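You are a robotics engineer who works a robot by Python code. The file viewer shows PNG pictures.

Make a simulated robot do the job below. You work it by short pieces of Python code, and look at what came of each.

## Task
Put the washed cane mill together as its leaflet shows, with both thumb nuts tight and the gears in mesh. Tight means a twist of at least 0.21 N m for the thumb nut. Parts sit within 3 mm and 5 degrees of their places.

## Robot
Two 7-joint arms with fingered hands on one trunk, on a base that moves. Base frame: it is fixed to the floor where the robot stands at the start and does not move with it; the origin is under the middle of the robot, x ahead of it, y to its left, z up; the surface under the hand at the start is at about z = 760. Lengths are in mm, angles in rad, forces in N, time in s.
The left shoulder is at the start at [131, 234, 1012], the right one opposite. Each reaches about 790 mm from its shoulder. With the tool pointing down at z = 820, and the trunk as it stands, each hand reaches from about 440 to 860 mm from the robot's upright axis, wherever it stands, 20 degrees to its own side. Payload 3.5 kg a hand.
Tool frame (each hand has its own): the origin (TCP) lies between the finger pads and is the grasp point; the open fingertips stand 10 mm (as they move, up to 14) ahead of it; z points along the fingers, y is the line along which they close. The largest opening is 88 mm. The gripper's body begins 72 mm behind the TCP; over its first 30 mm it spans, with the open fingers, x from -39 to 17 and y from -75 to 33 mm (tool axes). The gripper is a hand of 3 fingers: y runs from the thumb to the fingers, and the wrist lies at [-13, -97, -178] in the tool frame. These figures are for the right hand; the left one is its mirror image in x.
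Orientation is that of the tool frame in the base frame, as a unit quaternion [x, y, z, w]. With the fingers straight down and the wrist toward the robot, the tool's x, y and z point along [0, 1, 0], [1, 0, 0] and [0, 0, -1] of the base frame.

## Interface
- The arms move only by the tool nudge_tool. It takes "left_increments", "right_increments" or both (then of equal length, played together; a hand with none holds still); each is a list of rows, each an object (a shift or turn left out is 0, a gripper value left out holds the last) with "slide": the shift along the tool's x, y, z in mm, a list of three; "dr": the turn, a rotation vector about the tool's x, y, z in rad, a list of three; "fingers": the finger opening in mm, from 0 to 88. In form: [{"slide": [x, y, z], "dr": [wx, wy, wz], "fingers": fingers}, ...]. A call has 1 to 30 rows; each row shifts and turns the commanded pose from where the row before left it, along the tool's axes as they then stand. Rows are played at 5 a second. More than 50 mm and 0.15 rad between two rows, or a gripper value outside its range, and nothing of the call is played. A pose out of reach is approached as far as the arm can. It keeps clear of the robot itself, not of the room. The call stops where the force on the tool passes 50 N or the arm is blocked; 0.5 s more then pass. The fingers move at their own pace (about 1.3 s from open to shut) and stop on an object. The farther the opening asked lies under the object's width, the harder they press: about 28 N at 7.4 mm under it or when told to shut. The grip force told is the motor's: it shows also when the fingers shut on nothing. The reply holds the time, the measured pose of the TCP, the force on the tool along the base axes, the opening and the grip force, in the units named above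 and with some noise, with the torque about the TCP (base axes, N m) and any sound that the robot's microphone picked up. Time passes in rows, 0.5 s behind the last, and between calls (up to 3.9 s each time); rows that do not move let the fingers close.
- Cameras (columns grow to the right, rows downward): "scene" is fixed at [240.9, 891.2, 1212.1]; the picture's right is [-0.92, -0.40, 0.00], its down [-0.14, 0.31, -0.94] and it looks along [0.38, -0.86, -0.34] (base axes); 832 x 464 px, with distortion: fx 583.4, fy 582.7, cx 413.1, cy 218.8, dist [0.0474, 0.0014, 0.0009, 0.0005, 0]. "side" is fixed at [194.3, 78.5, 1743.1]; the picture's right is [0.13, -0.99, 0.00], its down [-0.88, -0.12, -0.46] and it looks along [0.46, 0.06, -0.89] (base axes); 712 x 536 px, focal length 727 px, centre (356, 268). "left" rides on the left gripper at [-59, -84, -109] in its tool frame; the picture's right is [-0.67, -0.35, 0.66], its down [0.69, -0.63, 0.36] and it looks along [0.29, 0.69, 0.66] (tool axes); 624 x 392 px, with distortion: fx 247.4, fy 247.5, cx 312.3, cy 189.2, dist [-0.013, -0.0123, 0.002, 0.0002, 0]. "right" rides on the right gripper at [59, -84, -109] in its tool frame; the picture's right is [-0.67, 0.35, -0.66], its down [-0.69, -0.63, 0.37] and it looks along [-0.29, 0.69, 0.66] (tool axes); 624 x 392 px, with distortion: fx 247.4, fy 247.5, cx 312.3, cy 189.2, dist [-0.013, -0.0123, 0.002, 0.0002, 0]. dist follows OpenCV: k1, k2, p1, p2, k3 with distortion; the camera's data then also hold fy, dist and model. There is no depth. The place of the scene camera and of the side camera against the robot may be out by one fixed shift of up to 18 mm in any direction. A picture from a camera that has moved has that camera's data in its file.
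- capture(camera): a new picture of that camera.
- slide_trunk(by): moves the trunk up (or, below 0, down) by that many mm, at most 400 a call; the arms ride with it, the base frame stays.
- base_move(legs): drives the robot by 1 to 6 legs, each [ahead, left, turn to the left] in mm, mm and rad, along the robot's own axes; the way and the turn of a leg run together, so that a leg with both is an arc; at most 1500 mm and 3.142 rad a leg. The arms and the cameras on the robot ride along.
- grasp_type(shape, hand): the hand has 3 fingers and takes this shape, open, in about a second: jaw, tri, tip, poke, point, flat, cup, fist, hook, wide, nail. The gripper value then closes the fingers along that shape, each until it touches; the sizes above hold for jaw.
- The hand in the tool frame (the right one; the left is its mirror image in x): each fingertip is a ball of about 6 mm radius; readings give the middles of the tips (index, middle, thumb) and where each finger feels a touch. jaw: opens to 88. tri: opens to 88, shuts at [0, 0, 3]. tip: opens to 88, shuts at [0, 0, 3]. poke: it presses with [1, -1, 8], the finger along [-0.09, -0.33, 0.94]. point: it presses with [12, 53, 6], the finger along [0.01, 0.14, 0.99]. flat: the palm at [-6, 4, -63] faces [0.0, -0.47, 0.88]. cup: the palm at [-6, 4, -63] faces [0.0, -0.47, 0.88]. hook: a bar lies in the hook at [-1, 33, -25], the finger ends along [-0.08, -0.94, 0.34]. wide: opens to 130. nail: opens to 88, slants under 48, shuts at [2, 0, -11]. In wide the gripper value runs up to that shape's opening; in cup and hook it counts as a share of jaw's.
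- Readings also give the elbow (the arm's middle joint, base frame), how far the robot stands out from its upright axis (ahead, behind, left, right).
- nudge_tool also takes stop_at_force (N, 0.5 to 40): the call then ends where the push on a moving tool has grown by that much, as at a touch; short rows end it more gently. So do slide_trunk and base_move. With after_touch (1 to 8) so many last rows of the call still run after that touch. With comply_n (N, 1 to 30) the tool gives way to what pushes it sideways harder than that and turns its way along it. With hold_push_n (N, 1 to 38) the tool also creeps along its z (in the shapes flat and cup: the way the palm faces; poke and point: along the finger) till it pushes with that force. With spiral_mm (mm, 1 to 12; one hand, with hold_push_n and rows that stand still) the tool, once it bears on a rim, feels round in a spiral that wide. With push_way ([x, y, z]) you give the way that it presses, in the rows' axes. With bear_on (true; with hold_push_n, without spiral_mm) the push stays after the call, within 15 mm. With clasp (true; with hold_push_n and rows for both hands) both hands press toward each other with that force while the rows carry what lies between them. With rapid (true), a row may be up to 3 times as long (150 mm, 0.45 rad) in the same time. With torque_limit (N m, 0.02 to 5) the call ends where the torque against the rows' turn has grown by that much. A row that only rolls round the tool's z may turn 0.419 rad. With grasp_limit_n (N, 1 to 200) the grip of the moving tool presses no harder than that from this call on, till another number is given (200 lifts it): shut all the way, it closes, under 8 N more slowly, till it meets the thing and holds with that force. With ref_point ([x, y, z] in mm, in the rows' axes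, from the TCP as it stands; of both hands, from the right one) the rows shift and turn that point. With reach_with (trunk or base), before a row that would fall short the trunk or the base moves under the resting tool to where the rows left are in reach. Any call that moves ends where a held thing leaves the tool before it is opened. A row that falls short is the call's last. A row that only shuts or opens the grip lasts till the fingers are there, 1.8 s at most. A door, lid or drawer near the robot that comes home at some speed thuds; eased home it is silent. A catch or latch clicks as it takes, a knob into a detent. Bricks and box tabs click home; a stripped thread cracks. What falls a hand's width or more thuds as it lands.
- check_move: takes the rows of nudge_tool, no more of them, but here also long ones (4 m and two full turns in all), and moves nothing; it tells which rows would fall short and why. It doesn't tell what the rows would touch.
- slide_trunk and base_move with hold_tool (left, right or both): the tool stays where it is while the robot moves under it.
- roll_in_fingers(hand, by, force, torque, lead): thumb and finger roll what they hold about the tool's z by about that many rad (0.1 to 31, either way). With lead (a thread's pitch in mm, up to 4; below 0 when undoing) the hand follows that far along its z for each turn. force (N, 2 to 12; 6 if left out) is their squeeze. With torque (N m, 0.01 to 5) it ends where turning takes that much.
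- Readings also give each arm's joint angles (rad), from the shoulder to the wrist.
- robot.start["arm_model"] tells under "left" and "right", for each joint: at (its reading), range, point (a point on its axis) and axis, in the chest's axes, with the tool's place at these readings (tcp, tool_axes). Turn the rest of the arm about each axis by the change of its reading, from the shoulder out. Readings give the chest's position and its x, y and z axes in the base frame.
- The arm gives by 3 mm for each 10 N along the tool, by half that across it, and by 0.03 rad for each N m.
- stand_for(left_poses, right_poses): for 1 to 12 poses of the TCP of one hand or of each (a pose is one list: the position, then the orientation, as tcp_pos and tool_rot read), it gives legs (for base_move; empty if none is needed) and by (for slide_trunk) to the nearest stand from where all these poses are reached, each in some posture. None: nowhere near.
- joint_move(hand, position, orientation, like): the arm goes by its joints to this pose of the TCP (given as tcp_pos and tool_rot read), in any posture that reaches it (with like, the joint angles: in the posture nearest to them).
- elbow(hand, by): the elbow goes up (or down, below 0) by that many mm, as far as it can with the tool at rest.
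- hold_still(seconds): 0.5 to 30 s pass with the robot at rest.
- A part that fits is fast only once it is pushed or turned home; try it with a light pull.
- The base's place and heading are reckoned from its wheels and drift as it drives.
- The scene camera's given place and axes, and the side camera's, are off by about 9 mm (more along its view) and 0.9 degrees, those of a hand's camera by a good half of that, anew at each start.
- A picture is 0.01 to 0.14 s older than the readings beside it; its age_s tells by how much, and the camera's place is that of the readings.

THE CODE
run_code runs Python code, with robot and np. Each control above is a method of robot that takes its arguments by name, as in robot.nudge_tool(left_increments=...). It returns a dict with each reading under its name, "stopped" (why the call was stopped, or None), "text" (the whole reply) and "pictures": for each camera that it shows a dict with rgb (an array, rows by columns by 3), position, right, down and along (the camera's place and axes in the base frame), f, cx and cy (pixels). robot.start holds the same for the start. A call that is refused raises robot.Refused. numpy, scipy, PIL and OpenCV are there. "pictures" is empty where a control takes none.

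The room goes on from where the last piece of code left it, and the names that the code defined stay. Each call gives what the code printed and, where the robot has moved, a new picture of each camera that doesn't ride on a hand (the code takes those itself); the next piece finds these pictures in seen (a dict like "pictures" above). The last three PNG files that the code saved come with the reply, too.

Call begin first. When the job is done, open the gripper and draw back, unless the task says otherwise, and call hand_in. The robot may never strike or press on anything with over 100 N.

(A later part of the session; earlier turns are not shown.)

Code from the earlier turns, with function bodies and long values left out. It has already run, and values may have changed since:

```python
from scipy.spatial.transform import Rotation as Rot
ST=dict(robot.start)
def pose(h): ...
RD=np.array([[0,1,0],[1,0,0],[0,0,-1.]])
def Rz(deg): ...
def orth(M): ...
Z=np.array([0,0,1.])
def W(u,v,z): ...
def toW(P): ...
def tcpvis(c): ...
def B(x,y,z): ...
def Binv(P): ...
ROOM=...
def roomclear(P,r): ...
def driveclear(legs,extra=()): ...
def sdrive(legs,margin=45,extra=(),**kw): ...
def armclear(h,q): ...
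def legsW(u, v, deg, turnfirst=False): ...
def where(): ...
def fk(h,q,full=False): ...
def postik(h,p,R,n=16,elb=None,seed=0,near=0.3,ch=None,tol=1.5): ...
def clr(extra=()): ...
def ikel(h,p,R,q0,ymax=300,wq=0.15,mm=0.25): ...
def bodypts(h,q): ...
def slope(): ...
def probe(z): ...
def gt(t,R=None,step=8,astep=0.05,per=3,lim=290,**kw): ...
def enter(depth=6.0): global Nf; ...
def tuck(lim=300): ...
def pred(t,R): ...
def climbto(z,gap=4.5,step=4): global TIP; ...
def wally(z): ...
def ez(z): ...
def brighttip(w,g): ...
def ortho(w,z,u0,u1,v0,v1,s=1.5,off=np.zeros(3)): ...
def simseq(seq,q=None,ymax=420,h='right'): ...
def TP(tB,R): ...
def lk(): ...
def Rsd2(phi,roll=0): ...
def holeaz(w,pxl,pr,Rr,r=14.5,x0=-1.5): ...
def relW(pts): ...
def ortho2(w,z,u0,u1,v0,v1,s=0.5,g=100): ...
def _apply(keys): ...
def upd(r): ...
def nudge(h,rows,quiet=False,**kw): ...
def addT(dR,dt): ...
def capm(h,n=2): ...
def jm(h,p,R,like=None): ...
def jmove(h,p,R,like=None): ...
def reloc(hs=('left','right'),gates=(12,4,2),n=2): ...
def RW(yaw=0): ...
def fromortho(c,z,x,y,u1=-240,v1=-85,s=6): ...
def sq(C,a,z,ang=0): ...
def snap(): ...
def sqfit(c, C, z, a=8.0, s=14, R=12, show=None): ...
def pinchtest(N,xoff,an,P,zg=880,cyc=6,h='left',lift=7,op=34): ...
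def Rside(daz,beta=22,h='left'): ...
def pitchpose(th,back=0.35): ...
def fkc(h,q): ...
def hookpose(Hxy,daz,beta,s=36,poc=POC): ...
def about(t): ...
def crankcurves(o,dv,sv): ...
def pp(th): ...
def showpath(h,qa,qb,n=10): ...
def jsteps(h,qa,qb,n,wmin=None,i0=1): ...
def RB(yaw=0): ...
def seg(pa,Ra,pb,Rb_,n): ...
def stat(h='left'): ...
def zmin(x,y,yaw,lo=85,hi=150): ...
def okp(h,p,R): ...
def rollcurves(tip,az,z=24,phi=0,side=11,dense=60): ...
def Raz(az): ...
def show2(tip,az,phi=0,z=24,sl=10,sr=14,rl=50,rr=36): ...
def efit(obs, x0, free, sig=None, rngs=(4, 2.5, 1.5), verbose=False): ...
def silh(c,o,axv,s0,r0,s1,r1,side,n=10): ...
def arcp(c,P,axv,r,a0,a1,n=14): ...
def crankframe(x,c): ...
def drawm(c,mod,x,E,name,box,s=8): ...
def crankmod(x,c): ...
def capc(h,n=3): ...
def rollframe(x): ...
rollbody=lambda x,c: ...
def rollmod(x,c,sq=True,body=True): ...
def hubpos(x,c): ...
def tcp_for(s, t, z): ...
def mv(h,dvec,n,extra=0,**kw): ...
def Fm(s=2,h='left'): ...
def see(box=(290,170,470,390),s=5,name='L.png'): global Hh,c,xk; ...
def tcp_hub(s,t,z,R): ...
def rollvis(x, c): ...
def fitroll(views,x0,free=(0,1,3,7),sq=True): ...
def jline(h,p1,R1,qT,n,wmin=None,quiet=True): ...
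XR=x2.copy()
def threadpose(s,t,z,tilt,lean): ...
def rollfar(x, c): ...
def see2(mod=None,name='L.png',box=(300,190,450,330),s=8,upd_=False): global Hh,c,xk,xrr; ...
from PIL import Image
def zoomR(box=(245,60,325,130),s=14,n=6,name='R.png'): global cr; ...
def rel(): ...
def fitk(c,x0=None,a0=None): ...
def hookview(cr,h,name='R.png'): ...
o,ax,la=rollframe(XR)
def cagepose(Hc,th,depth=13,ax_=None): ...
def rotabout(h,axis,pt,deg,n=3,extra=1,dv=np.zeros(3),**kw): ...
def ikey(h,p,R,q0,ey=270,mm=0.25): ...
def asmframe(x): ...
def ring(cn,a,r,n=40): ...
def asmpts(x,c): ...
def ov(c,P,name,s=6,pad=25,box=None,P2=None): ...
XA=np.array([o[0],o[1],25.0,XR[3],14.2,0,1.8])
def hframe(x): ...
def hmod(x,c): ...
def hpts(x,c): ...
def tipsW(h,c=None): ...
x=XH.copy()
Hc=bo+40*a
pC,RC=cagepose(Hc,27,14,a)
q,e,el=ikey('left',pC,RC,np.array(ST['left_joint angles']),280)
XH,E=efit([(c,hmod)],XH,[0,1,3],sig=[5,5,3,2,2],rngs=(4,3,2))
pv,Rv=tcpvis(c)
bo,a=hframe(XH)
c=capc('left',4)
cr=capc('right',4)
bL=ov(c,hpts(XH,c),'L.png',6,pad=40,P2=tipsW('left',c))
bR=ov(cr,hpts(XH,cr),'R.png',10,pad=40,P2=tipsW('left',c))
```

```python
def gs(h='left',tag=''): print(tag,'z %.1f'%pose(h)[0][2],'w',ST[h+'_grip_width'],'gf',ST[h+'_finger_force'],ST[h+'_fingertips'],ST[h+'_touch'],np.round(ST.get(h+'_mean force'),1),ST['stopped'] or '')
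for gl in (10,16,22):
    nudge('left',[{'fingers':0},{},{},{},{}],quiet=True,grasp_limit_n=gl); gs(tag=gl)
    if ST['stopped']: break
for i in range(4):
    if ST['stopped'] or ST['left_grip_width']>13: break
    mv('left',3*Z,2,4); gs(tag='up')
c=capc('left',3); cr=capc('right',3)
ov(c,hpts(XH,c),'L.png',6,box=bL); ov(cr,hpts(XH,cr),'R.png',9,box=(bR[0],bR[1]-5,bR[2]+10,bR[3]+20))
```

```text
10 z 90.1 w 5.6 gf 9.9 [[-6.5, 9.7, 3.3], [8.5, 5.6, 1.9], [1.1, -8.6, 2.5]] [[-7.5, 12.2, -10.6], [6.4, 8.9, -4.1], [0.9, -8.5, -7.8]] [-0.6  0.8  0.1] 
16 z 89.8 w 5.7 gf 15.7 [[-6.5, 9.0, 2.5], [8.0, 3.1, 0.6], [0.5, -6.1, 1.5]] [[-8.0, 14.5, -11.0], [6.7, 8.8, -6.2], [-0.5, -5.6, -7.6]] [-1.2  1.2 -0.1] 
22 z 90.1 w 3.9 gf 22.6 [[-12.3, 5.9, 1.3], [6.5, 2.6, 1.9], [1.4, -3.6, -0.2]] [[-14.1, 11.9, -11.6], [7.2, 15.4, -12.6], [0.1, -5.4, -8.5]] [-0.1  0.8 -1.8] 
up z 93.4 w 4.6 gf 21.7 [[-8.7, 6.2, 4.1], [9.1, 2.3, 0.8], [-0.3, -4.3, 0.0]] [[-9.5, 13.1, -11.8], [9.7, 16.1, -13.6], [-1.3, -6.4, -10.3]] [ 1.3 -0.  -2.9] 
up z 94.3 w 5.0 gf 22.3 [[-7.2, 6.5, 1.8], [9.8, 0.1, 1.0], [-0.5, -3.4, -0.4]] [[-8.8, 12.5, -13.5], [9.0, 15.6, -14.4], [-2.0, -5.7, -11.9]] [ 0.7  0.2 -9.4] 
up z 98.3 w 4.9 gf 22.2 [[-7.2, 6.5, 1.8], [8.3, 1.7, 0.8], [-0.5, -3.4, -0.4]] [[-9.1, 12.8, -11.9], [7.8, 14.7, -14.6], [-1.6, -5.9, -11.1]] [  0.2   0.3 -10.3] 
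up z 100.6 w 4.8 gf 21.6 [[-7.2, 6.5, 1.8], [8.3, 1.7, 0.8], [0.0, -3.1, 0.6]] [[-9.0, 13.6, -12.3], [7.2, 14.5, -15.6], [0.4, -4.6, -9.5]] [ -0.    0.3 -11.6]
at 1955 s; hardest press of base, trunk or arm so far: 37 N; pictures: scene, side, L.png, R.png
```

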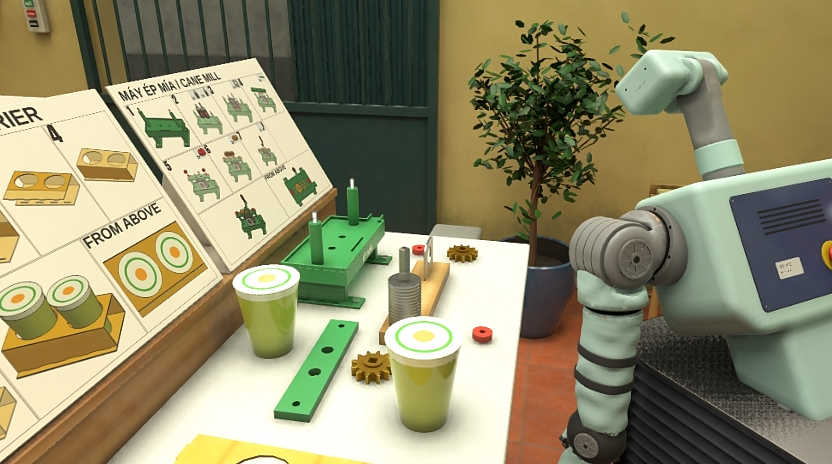

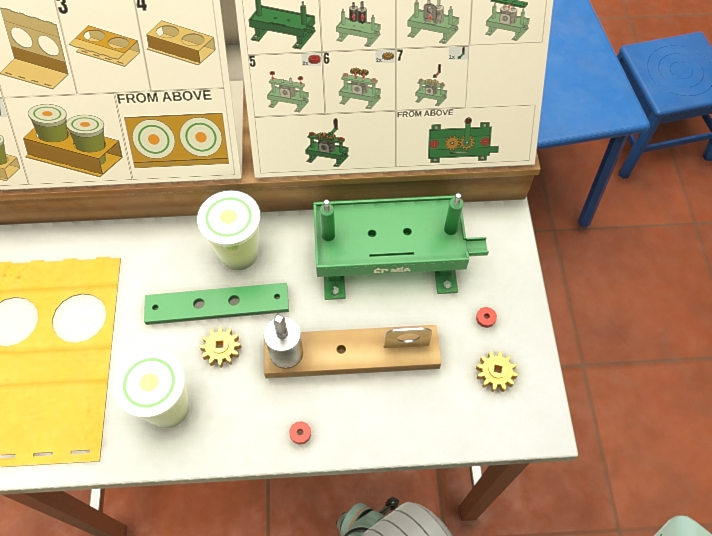

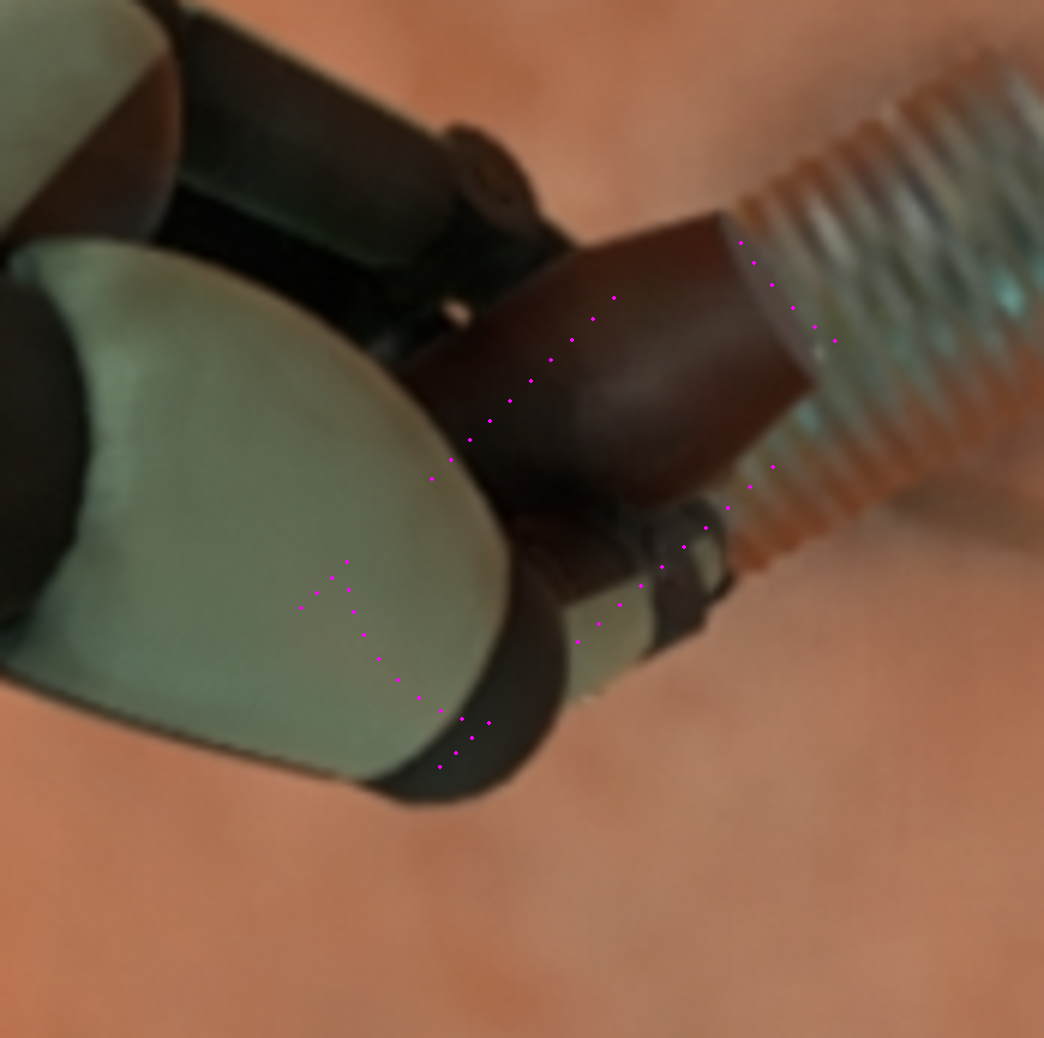

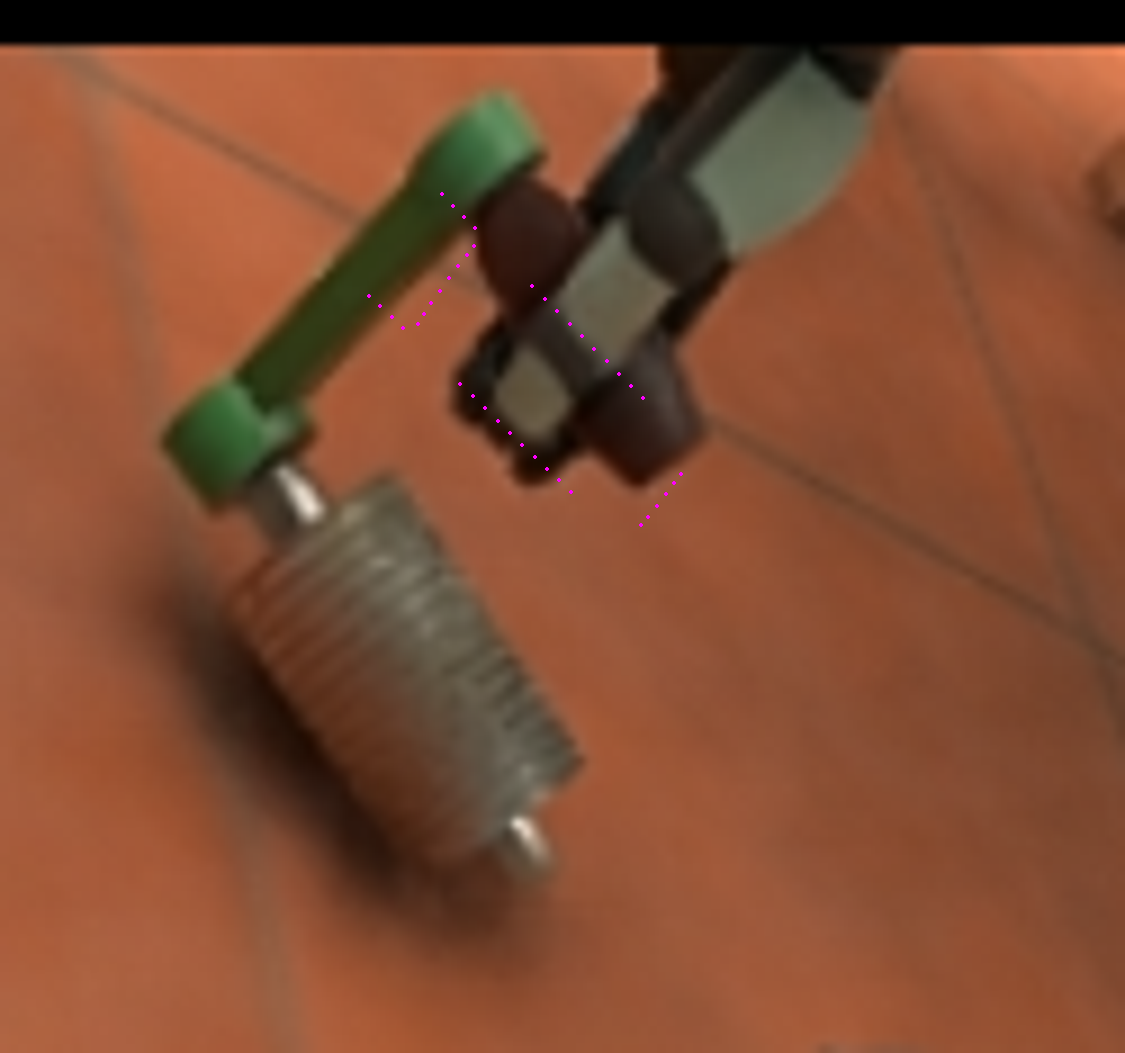

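```python
mv('left',6*Z,3,4); gs()
c0_=capc('left',4); r0_=capc('right',4)
upd(robot.hold_still(seconds=20)); gs()
c=capc('left',4); cr=capc('right',4)
def pair(a,b,box,s,name):
    A=[np.array(Image.fromarray(np.clip(k['rgb'],0,255).astype(np.uint8)).crop(box).resize(((box[2]-box[0])*s,(box[3]-box[1])*s),Image.BICUBIC)) for k in (a,b)]
    D=np.clip(128+3*(A[1].astype(int)-A[0]),0,255).astype(np.uint8)
    Image.fromarray(np.hstack(A+[D])).save(name)
print(bL,bR)
pair(c0_,c,(270,100,500,280),2,'L.png'); pair(r0_,cr,(bR[0]+5,0,bR[2]-20,bR[3]+10),6,'R.png')
```

```text
z 108.9 w 5.3 gf 22.0 [[-6.4, 5.8, 1.0], [8.3, 1.7, 0.8], [-0.2, -3.0, -1.0]] [[-7.8, 13.1, -13.2], [7.4, 14.7, -15.7], [0.6, -5.1, -8.6]] [ -0.2  -0.2 -11.6] 
 z 108.9 w 4.8 gf 22.1 [[-6.4, 5.8, 1.0], [7.1, 1.1, 0.8], [1.4, -3.1, -0.7]] [[-7.6, 13.3, -11.8], [4.5, 13.4, -15.5], [-0.9, -7.8, -16.7]] [ -0.   -0.1 -11.7] 
(215, 153, 389, 326) (220, 0, 335, 92)
at 1977 s; hardest press of base, trunk or arm so far: 37 N; pictures: scene, side, L.png, R.png
```

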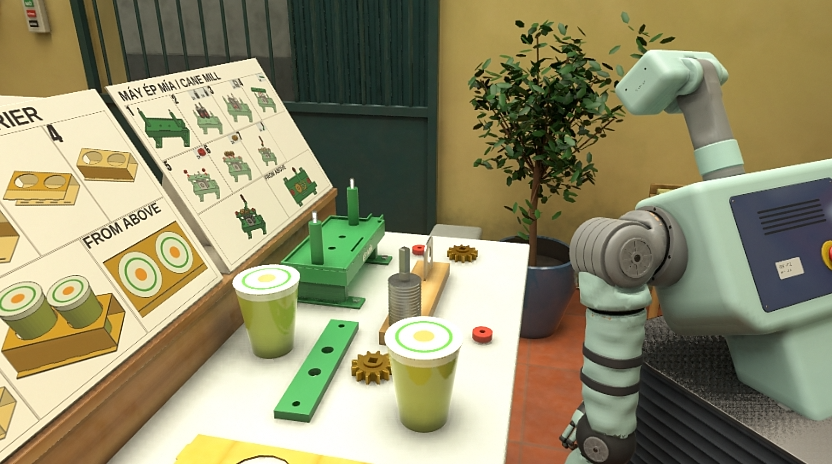

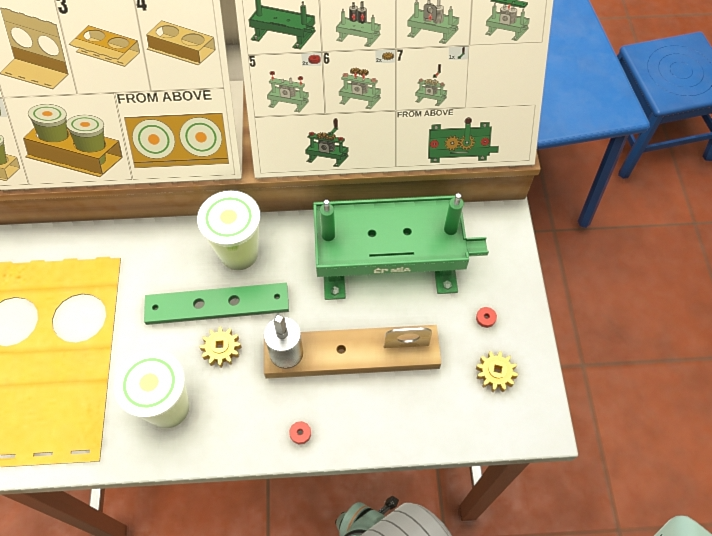

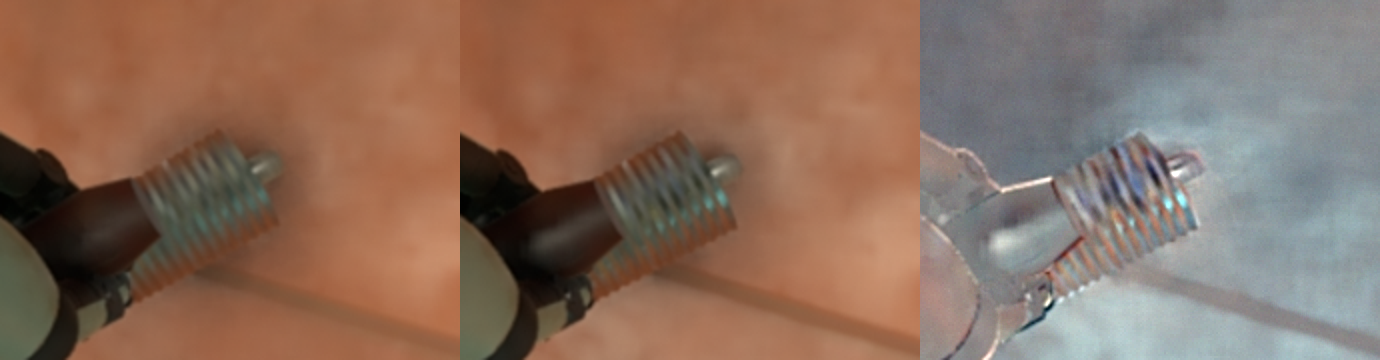

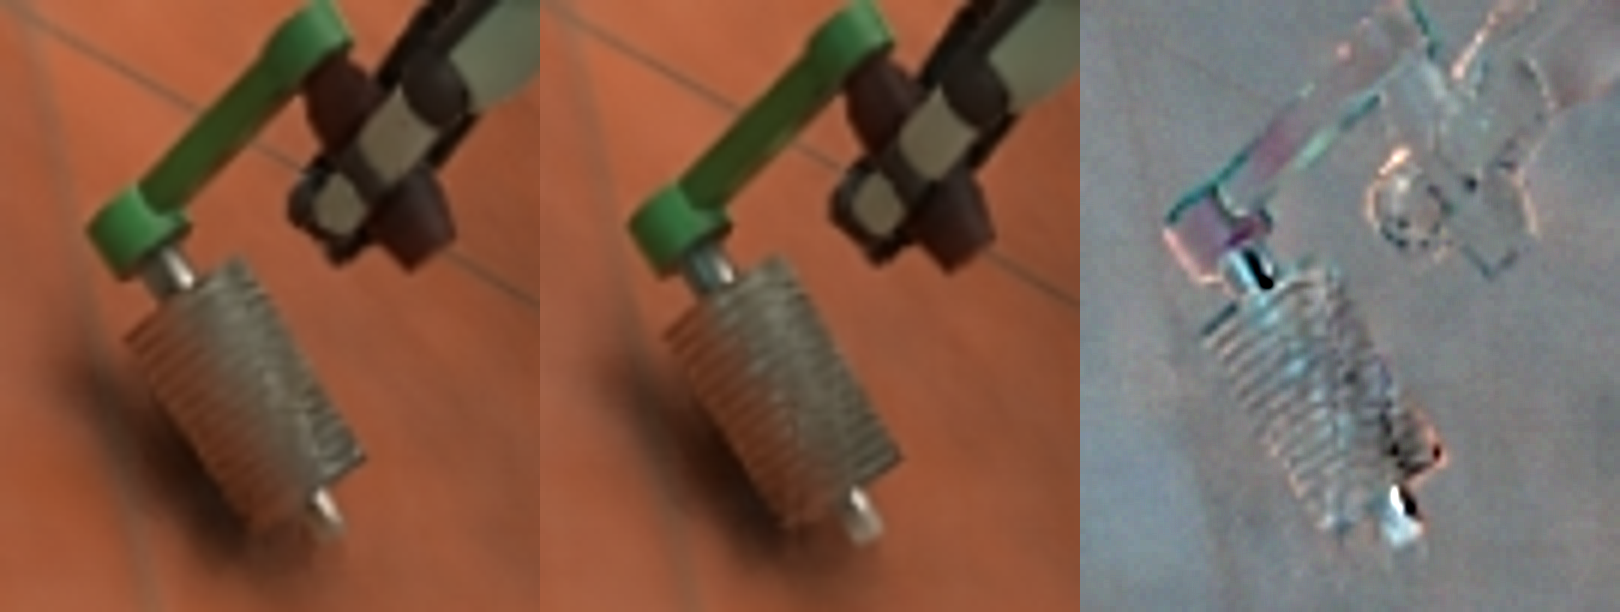

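```python
ROOM.pop('roller',None)
mv('left',100*Z,14,3); gs(); stat('left')
def loadpts(p=None,R=None):
    if p is None: p,R=pose('left')
    a=-R[:,0]; a=a-(a@Z)*Z; a/=np.linalg.norm(a)
    return [(p+s*a+z*Z,r) for s,z,r in ((-50,-45,25),(-15,-62,35),(25,-72,35),(60,-82,25),(-35,15,20))]
print(clr(loadpts()))
qr=np.array(ST['right_joint angles'])
pR=B(300,-310,330); RR=Rot.from_rotvec(Z*ST['robot x, y, heading'][2]).as_matrix()@RD
for t in postik('right',pR,RR,n=10)[:4]: print(t[1].round(2),round(t[2],2),Binv(t[3]).round(0))
```

```text
z 210.3 w 4.0 gf 22.0 [[-6.9, 5.7, 1.9], [7.7, 1.4, 2.0], [-0.1, -3.1, 0.0]] [[-8.8, 13.3, -12.4], [7.2, 15.1, -16.8], [-0.4, -3.8, -7.1]] [  0.4  -0.2 -11.7] 
left B [225.2 360.5 210.3] q [-0.06  0.08  0.26  1.48  0.35 -1.1   1.96] elb [ 15. 269. 606.] clr (np.float64(91.07007985650566), 'table') w 4.0 
(91, 'table')
[-0.29  0.09  0.13  1.94  0.6  -0.62 -0.18] 0.49 [ -42. -270.  648.]
[-0.29  0.38 -0.08  1.94  0.22 -0.52  0.42] 0.57 [ -35. -348.  667.]
[-0.25  0.63 -0.29  1.94 -0.15 -0.55  1.04] 0.57 [  -5. -411.  685.]
[ 0.67  1.23 -1.67  1.98 -0.35 -1.25  2.57] 0.43 [ 236. -501.  731.]
at 1980 s; hardest press of base, trunk or arm so far: 37 N; pictures: scene, side
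```

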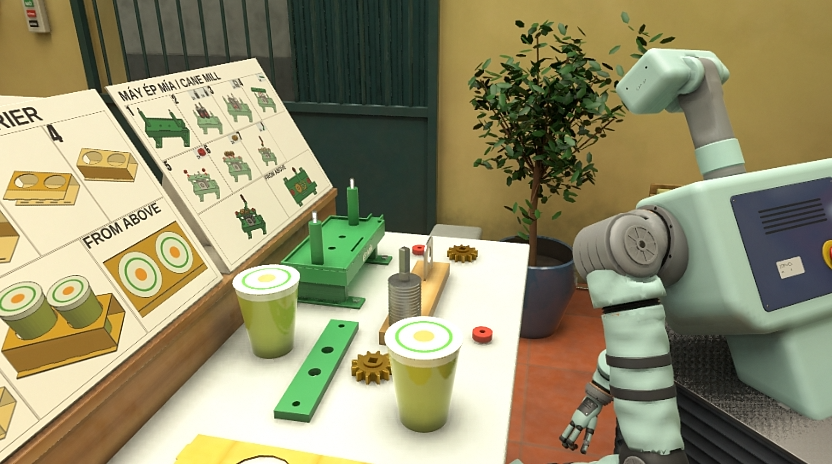

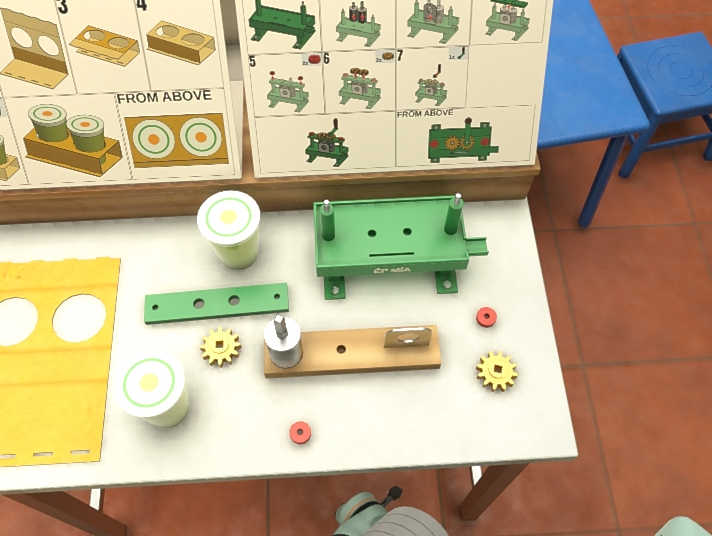

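```python
qT=postik('right',pR,RR,n=10)[1][1]
for t in np.linspace(0,1,7):
    q=qr+(qT-qr)*t; p,R,ps=fk('right',q,True); print(round(t,2),Binv(p).round(0),Binv(ps[3]).round(0),min((round(roomclear(P,r)[0]),roomclear(P,r)[1]) for P,r in bodypts('right',q)))
if armclear('right',qT)[0]>50:
    upd(robot.grasp_type(shape='tip',hand='right'))
    try: jm('right',pR,RR,like=qT)
    except robot.Refused as e: print(e)
    stat('right')
gs()
for L in ([[-75,0,0],[0,0,0.9]],[[-60,-20,0],[0,0,0.9]]):
    print(L,driveclear(L,loadpts()))
print(legsW(-790,20,0))
```

```text
0.0 [416.  15. 220.] [ 312. -245.  599.] (151, 'legFR')
0.17 [367.  22. 226.] [ 257. -269.  579.] (157, 'legFR')
0.33 [345.   7. 237.] [ 197. -290.  571.] (181, 'legFR')
0.5 [338. -38. 248.] [ 136. -309.  576.] (201, 'counter')
0.67 [ 333. -111.  261.] [  75. -326.  594.] (151, 'counter')
0.83 [ 321. -206.  285.] [  17. -339.  624.] (105, 'counter')
1.0 [ 300. -310.  330.] [ -35. -348.  667.] (65, 'counter')
right B [ 301.2 -310.1  330.2] q [-0.3   0.38 -0.07  1.97  0.25 -0.53  0.39] elb [ -36. -347.  666.] clr (np.float64(63.29683839933409), 'counter') w 83.1 
 z 210.5 w 3.9 gf 21.6 [[-6.9, 5.7, 1.9], [7.7, 1.4, 2.0], [-0.1, -3.1, 0.0]] [[-9.2, 13.7, -12.0], [7.2, 15.2, -17.0], [1.9, -3.8, -6.7]] [  0.4  -0.2 -11.7] 
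[[-75, 0, 0], [0, 0, 0.9]] (17, 'counter', 0, array([ -38., -348.,  665.]))
[[-60, -20, 0], [0, 0, 0.9]] (10, 'counter', 0, array([ -38., -348.,  665.]))
[[np.float64(-37.46996415864557), np.float64(-23.54434239283702), 0], [0, 0, np.float64(0.9012350954433996)]]
at 1986 s; hardest press of base, trunk or arm so far: 37 N; pictures: scene, side
```

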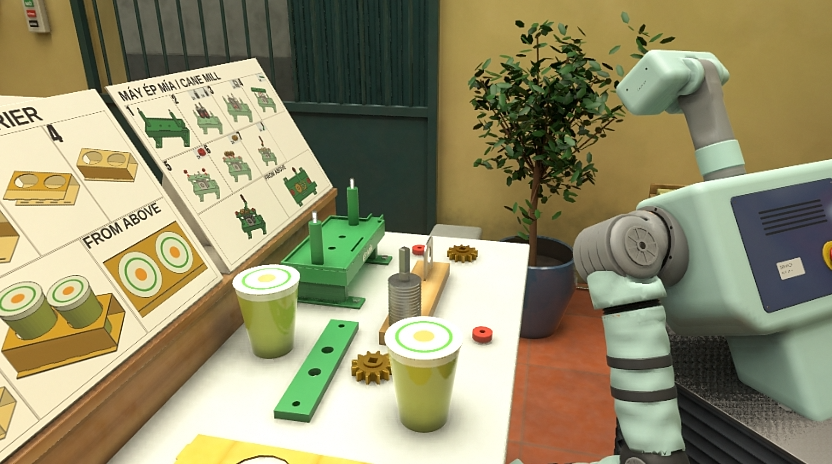

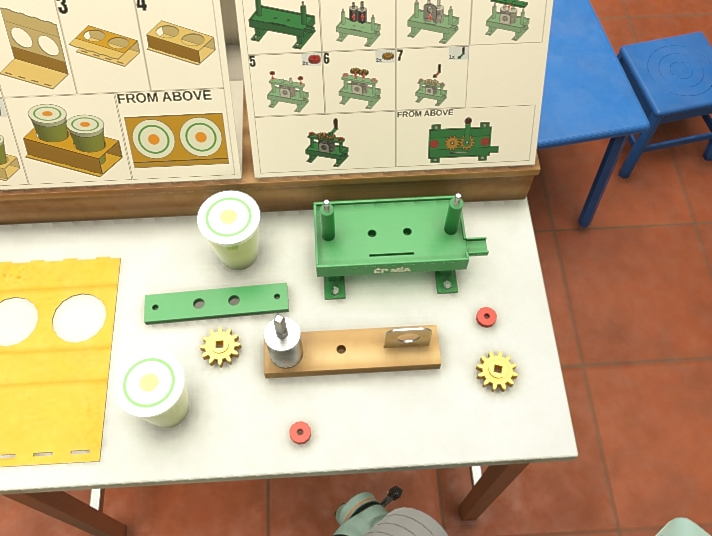

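```python
sdrive([[0,0,0.9]],margin=45,extra=loadpts()); where(); upd(robot.hold_still(seconds=1.5)); gs()
print([toW(P).round(0) for P,r in loadpts()],toW(pose('right')[0]).round(0),clr(loadpts()))
c=capc('left',2); pair(c0_,c,(250,100,480,300),2,'L.png')
```

```text
clearance (83, 'counter', 0, array([ -38., -348.,  665.]))
base [2.3, -25.29, 0.16133] stop None [384.0, 255.0, 424.0, 408.0]
base uv [-748.    5.] hd -1.1
 z 209.5 w 4.1 gf 22.2 [[-6.6, 5.3, 1.2], [7.7, 1.4, 2.0], [0.1, -2.5, -0.6]] [[-8.0, 13.2, -12.2], [6.2, 16.5, -17.2], [-1.8, -6.8, -15.7]] [  0.1   0.1 -11.8] 
[array([-564.,  343.,  164.]), array([-530.,  354.,  148.]), array([-492.,  365.,  138.]), array([-458.,  375.,  128.]), array([-549.,  348.,  224.])] [-456. -314.  329.] (141, 'legFR')
at 1990 s; hardest press of base, trunk or arm so far: 37 N; pictures: scene, side, L.png
```

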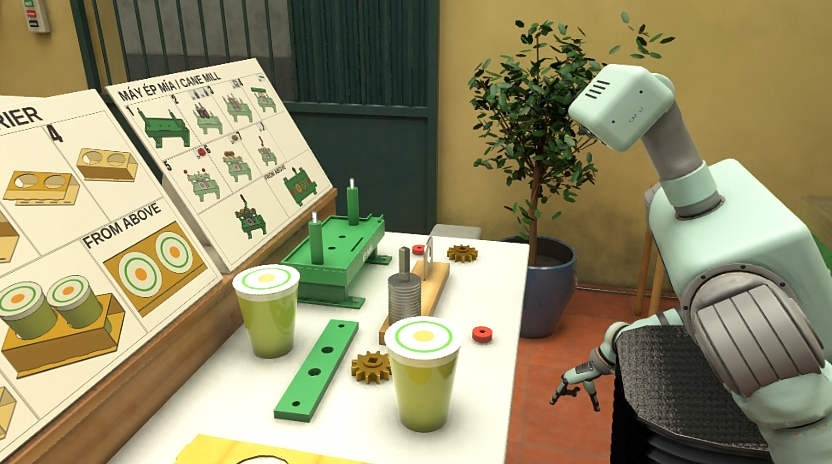

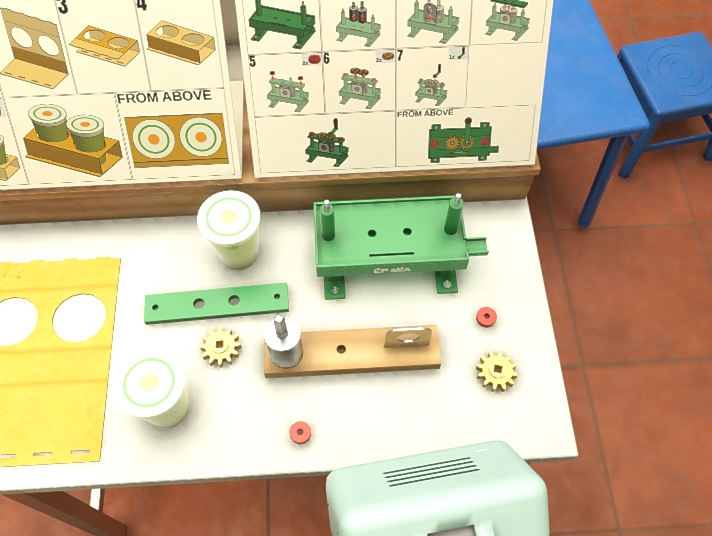

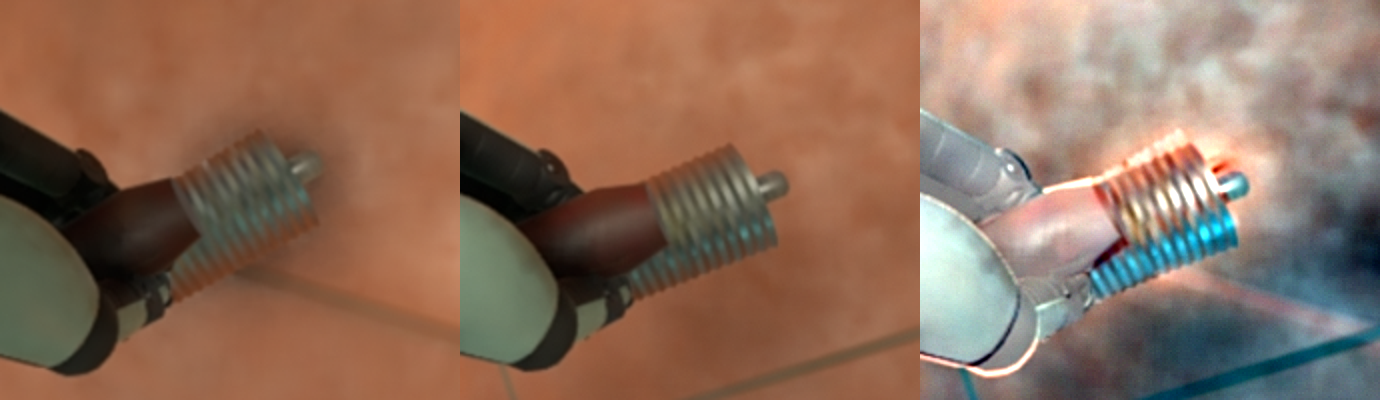

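```python
upd(robot.slide_trunk(by=390)); upd(robot.hold_still(seconds=1)); gs(); stat('left'); stat('right'); print(Binv(ST['chest position']).round(0),ST['trunk travel left (down, up)'])
c1_=capc('left',2); pair(c,c1_,(250,100,480,300),2,'L.png')
pL,RL=pose('left')
aT=W(0,-1,0)-W(0,0,0)
_,RTG=cagepose(np.zeros(3),27,14,aT)
print('yaw needed',Rot.from_matrix(RTG@RL.T).as_rotvec(degrees=True).round(1))
q=np.array(ST['left_joint angles'])
for i,(P,yw) in enumerate([(Binv(pL),0),((260,370,700),-20),((300,380,830),-45),((320,380,960),-70),((330,330,1010),-90),((400,200,1020),-108),((520,60,1020),-108),((560,10,1000),-108),((560,10,860),-108)]):
    R=Rz(yw)@RL; q,e,el=ikel('left',B(*P),R,q,ymax=430,wq=0.5); print(P,yw,q.round(2),e,el)
```

```text
z 598.5 w 3.4 gf 21.5 [[-6.6, 5.3, 1.2], [7.7, 1.4, 2.0], [0.7, -2.6, 0.6]] [[-9.5, 12.5, -12.3], [7.8, 17.1, -18.1], [-1.9, -6.6, -16.1]] [  0.1  -0.  -11.7] 
left B [224.9 357.2 598.5] q [ 0.06 -0.02  0.63  0.8  -0.05 -0.93  1.73] elb [  53.  244. 1019.] clr (np.float64(102.3457536363922), 'table') w 3.4 
right B [ 296.5 -313.7  719.9] q [-0.28  0.36 -0.22  1.5   0.35 -0.59  0.34] elb [ -50. -342. 1039.] clr (np.float64(98.76246878271415), 'table') w 83.1 
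[ -25.   -2. 1318.] [-392.0, 63.0]
yaw needed [  -0.1   -0.1 -106.9]
[224.86 357.2  598.5 ] 0 [ 0.07 -0.01  0.63  0.77 -0.06 -0.92  1.74] 0.0 [  54.  250. 1018.]
(260, 370, 700) -20 [-0.03 -0.1   0.58  1.35  0.17 -1.39  1.42] 0.0 [  24.  224. 1015.]
(300, 380, 830) -45 [ 0.04 -0.09  0.58  1.75  0.44 -1.92  1.13] 0.0 [  45.  225. 1017.]
(320, 380, 960) -70 [ 0.3  -0.13  0.74  2.02  0.73 -2.56  0.92] 0.0 [ 119.  212. 1034.]
(330, 330, 1010) -90 [ 0.55 -0.35  0.87  2.14  0.55 -2.69  0.52] 0.0 [ 169.  139. 1074.]
(400, 200, 1020) -108 [ 0.52 -0.37  0.4   1.91  0.69 -2.74  0.8 ] 0.0 [ 163.  125. 1077.]
(520, 60, 1020) -108 [ 0.88 -0.15  0.05  1.15  0.72 -2.26  1.1 ] 0.0 [ 252.  154. 1139.]
(560, 10, 1000) -108 [ 1.16 -0.13 -0.04  0.57  0.63 -1.79  0.98] 0.0 [ 291.  137. 1211.]
(560, 10, 860) -108 [ 1.11 -0.14 -0.25  0.19  0.53 -1.14  0.78] 20.4 [ 282.  132. 1196.]
at 1997 s; hardest press of base, trunk or arm so far: 37 N; pictures: scene, side, L.png
```

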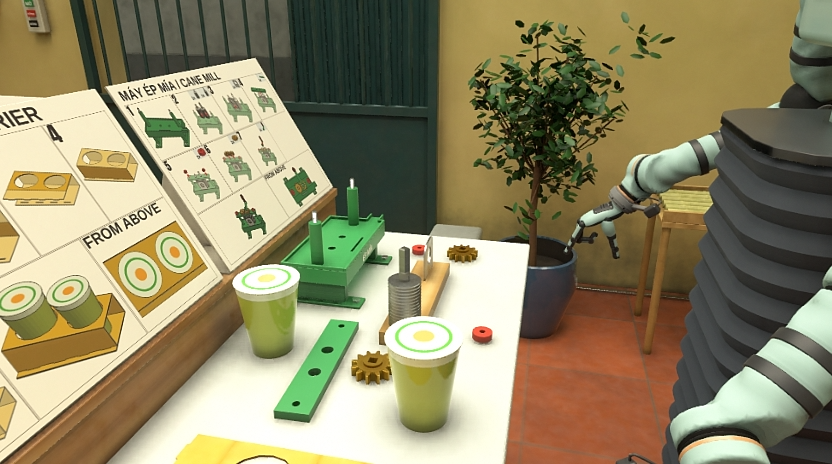

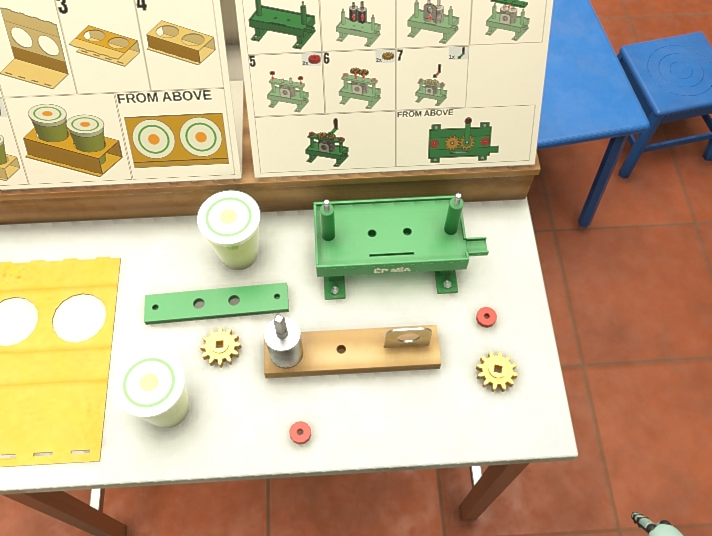

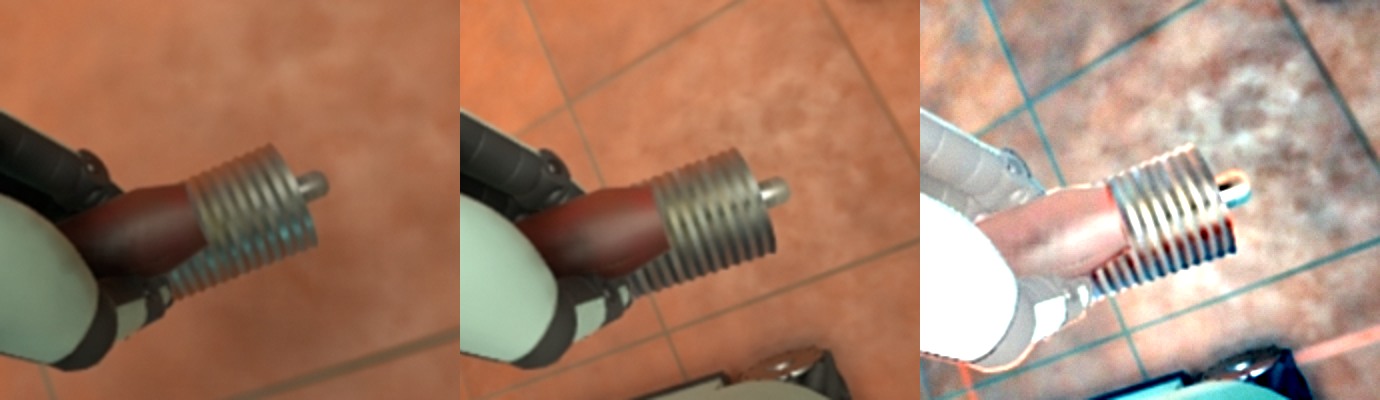

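```python
WP=[(Binv(pL),0),((285,400,800),-35),((325,380,975),-68),((370,200,990),-92),((470,50,990),-100)]
poses=[]; q=np.array(ST['left_joint angles'])
for (Pa,ya),(Pb,yb) in zip(WP[:-1],WP[1:]):
    n=int(np.linalg.norm(np.array(Pb)-Pa)/16)+1
    poses+=seg(B(*Pa),Rz(ya)@RL,B(*Pb),Rz(yb)@RL,n)
print(len(poses))
def rowsof(p,R,poses):
    rows=[]
    for pb,Rb_ in poses:
        rows.append({'slide':[float(t) for t in R.T@(pb-p)],'dr':[float(t) for t in Rot.from_matrix(orth(R.T@Rb_)).as_rotvec()]}); p,R=pb,Rb_
    return rows
print(robot.check_move(left_increments=rowsof(pL,RL,poses[1::2]))['text'][:600])
for p,R in poses[::5]+[poses[-1]]:
    q,e,el=ikey('left',p,R,q,400); print(Binv(p).round(0),q.round(2),e,el,min((round(roomclear(P,r)[0]),roomclear(P,r)[1]) for P,r in bodypts('left',q)+loadpts(p,R)))
```

```text
50
every row is in reach
left fingertips at the last pose, as now bent (base frame): [[577.0, 31.0, 988.0], [568.0, 43.0, 990.0], [569.0, 36.0, 992.0]]
[229. 360. 613.] [ 0.09  0.55 -0.81  0.89  0.77 -0.9   2.52] 0.1 [  59.  377. 1053.] (96, 'table')
[251. 376. 685.] [-0.07  0.61 -0.46  1.29  0.75 -1.24  2.27] 0.0 [  13.  400. 1062.] (92, 'table')
[272. 391. 757.] [-0.15  0.59 -0.19  1.54  0.82 -1.53  2.01] 0.0 [  -9.  400. 1063.] (56, 'table')
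[292. 397. 829.] [-0.15  0.57 -0.02  1.74  0.96 -1.8   1.82] 0.0 [  -7.  400. 1063.] (38, 'table')
[308. 388. 902.] [-0.09  0.56  0.09  1.9   1.16 -2.12  1.73] 0.0 [  11.  400. 1062.] (52, 'table')
[325. 380. 975.] [ 0.03  0.55  0.18  2.01  1.48 -2.51  1.75] 0.0 [  49.  400. 1065.] (86, 'cup2')
[344. 305. 981.] [ 0.14  0.59 -0.07  2.05  1.54 -2.53  1.87] 0.0 [  83.  400. 1072.] (82, 'cup2')
[362. 230. 987.] [ 0.33  0.63 -0.36  2.03  1.57 -2.45  1.94] 0.0 [ 136.  400. 1092.] (98, 'cup2')
[395. 162. 990.] [ 0.67  0.73 -0.77  1.89  1.56 -2.11  1.95] 0.0 [ 215.  400. 1153.] (109, 'cup2')
[437. 100. 990.] [ 1.11  0.71 -1.26  1.66  1.61 -1.68  1.88] 0.0 [ 291.  359. 1240.] (95, 'lroller')
[470.  50. 990.] [ 1.19  0.52 -1.28  1.41  1.63 -1.65  1.77] 0.0 [ 311.  301. 1241.] (84, 'lroller')
at 1997 s; hardest press of base, trunk or arm so far: 37 N; pictures: scene, side
```

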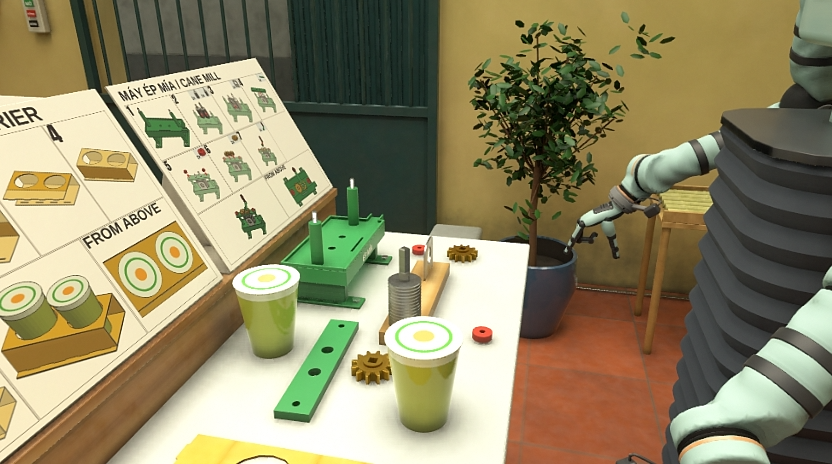

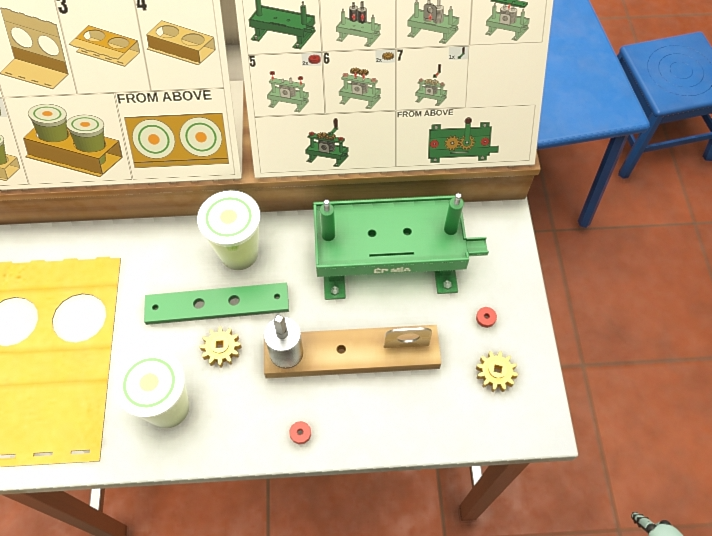

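```python
WP=[(Binv(pL),0),((240,410,790),-38),((262,400,900),-58),((315,370,985),-74)]
def wpposes(WP,step=16):
    poses=[]
    for (Pa,ya),(Pb,yb) in zip(WP[:-1],WP[1:]):
        n=int(np.linalg.norm(np.array(Pb)-Pa)/step)+1
        poses+=seg(B(*Pa),Rz(ya)@RL,B(*Pb),Rz(yb)@RL,n)
    return poses
poses=wpposes(WP); print(len(poses)); rows=rowsof(pL,RL,poses)
t=robot.check_move(left_increments=rows)['text']; print(t[:200])
mc=min(min((round(roomclear(P,r)[0]),roomclear(P,r)[1]) for P,r in loadpts(p,R)) for p,R in poses); print(mc)
if 'every row' in t and mc[0]>60:
    nudge('left',rows+[{}]*(30-len(rows)),quiet=True); gs(); stat('left')
    c=capc('left',2); pair(c1_,c,(250,100,480,300),2,'L.png')
```

```text
28
every row is in reach
left fingertips at the last pose, as now bent (base frame): [[355.0, 310.0, 983.0], [342.0, 318.0, 985.0], [345.0, 311.0, 987.0]]
(82, 'table')
 z 985.2 w 2.2 gf 21.9 [[-6.7, 4.7, 1.9], [5.4, 1.0, 1.2], [-0.8, -1.9, 0.0]] [[-9.1, 13.2, -12.8], [2.7, 15.9, -18.0], [-3.3, -7.0, -15.8]] [  0.   -0.2 -11.4] 
left B [315.  369.9 985.2] q [-0.01  0.66  0.12  2.09  1.57 -2.46  1.75] elb [  42.  426. 1082.] clr (np.float64(157.19664740998925), 'cup2') w 2.2
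at 2004 s; hardest press of base, trunk or arm so far: 37 N; pictures: scene, side, L.png
```

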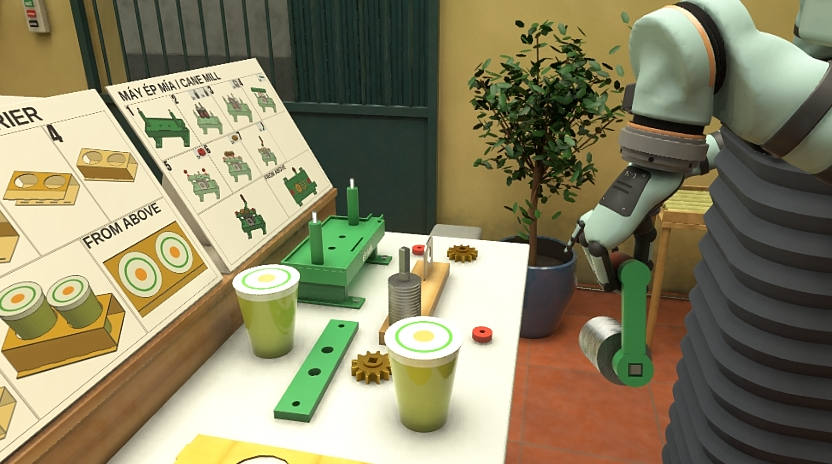

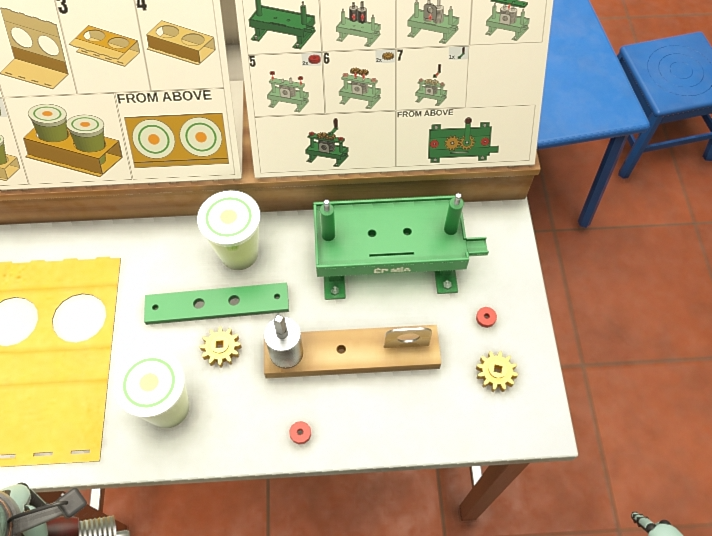

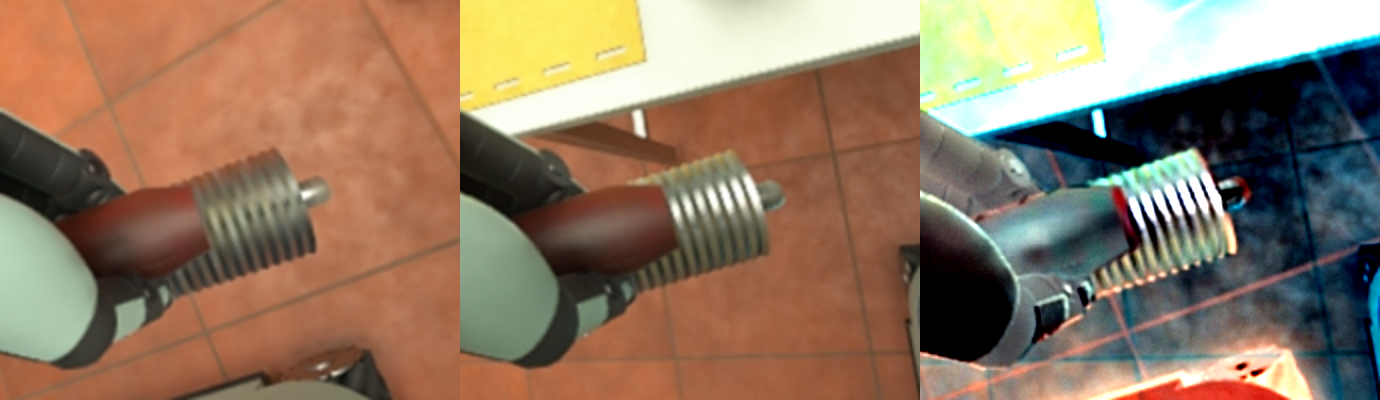

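```python
p,R=pose('left')
WP=[(Binv(p),-74),((375,215,985),-75),((490,60,975),-76)]
poses=wpposes(WP,15); rows=rowsof(p,R,poses); print(len(rows))
t=robot.check_move(left_increments=rows)['text']; print(t[:200])
if 'every row' in t:
    nudge('left',rows+[{}]*(30-len(rows)),quiet=True); gs(); stat('left'); print(toW(pose('left')[0]).round(0))
    c1_=c; c=capc('left',2); pair(c1_,c,(250,100,480,300),2,'L.png')
    Image.fromarray(np.clip(c['rgb'],0,255).astype(np.uint8)).resize((1248,784),Image.BICUBIC).save('L0.png')
```

```text
25
every row is in reach
left fingertips at the last pose, as now bent (base frame): [[597.0, 49.0, 972.0], [585.0, 55.0, 975.0], [589.0, 49.0, 977.0]]
 z 976.1 w 2.8 gf 22.0 [[-4.2, 5.8, 2.8], [8.5, -1.8, -1.8], [1.2, -3.6, -0.2]] [[-6.0, 12.8, -14.0], [10.2, 14.9, -20.1], [-0.6, -7.2, -15.2]] [  0.2  -0.1 -11.9] 
left B [490.1  58.6 976.1] q [ 0.83  0.25 -0.63  1.34  1.3  -2.21  2.1 ] elb [ 266.  259. 1129.] clr (np.float64(92.45460263378176), 'lroller') w 2.8 
[-257.   55.  976.]
at 2010 s; hardest press of base, trunk or arm so far: 37 N; pictures: scene, side, L.png, L0.png
```

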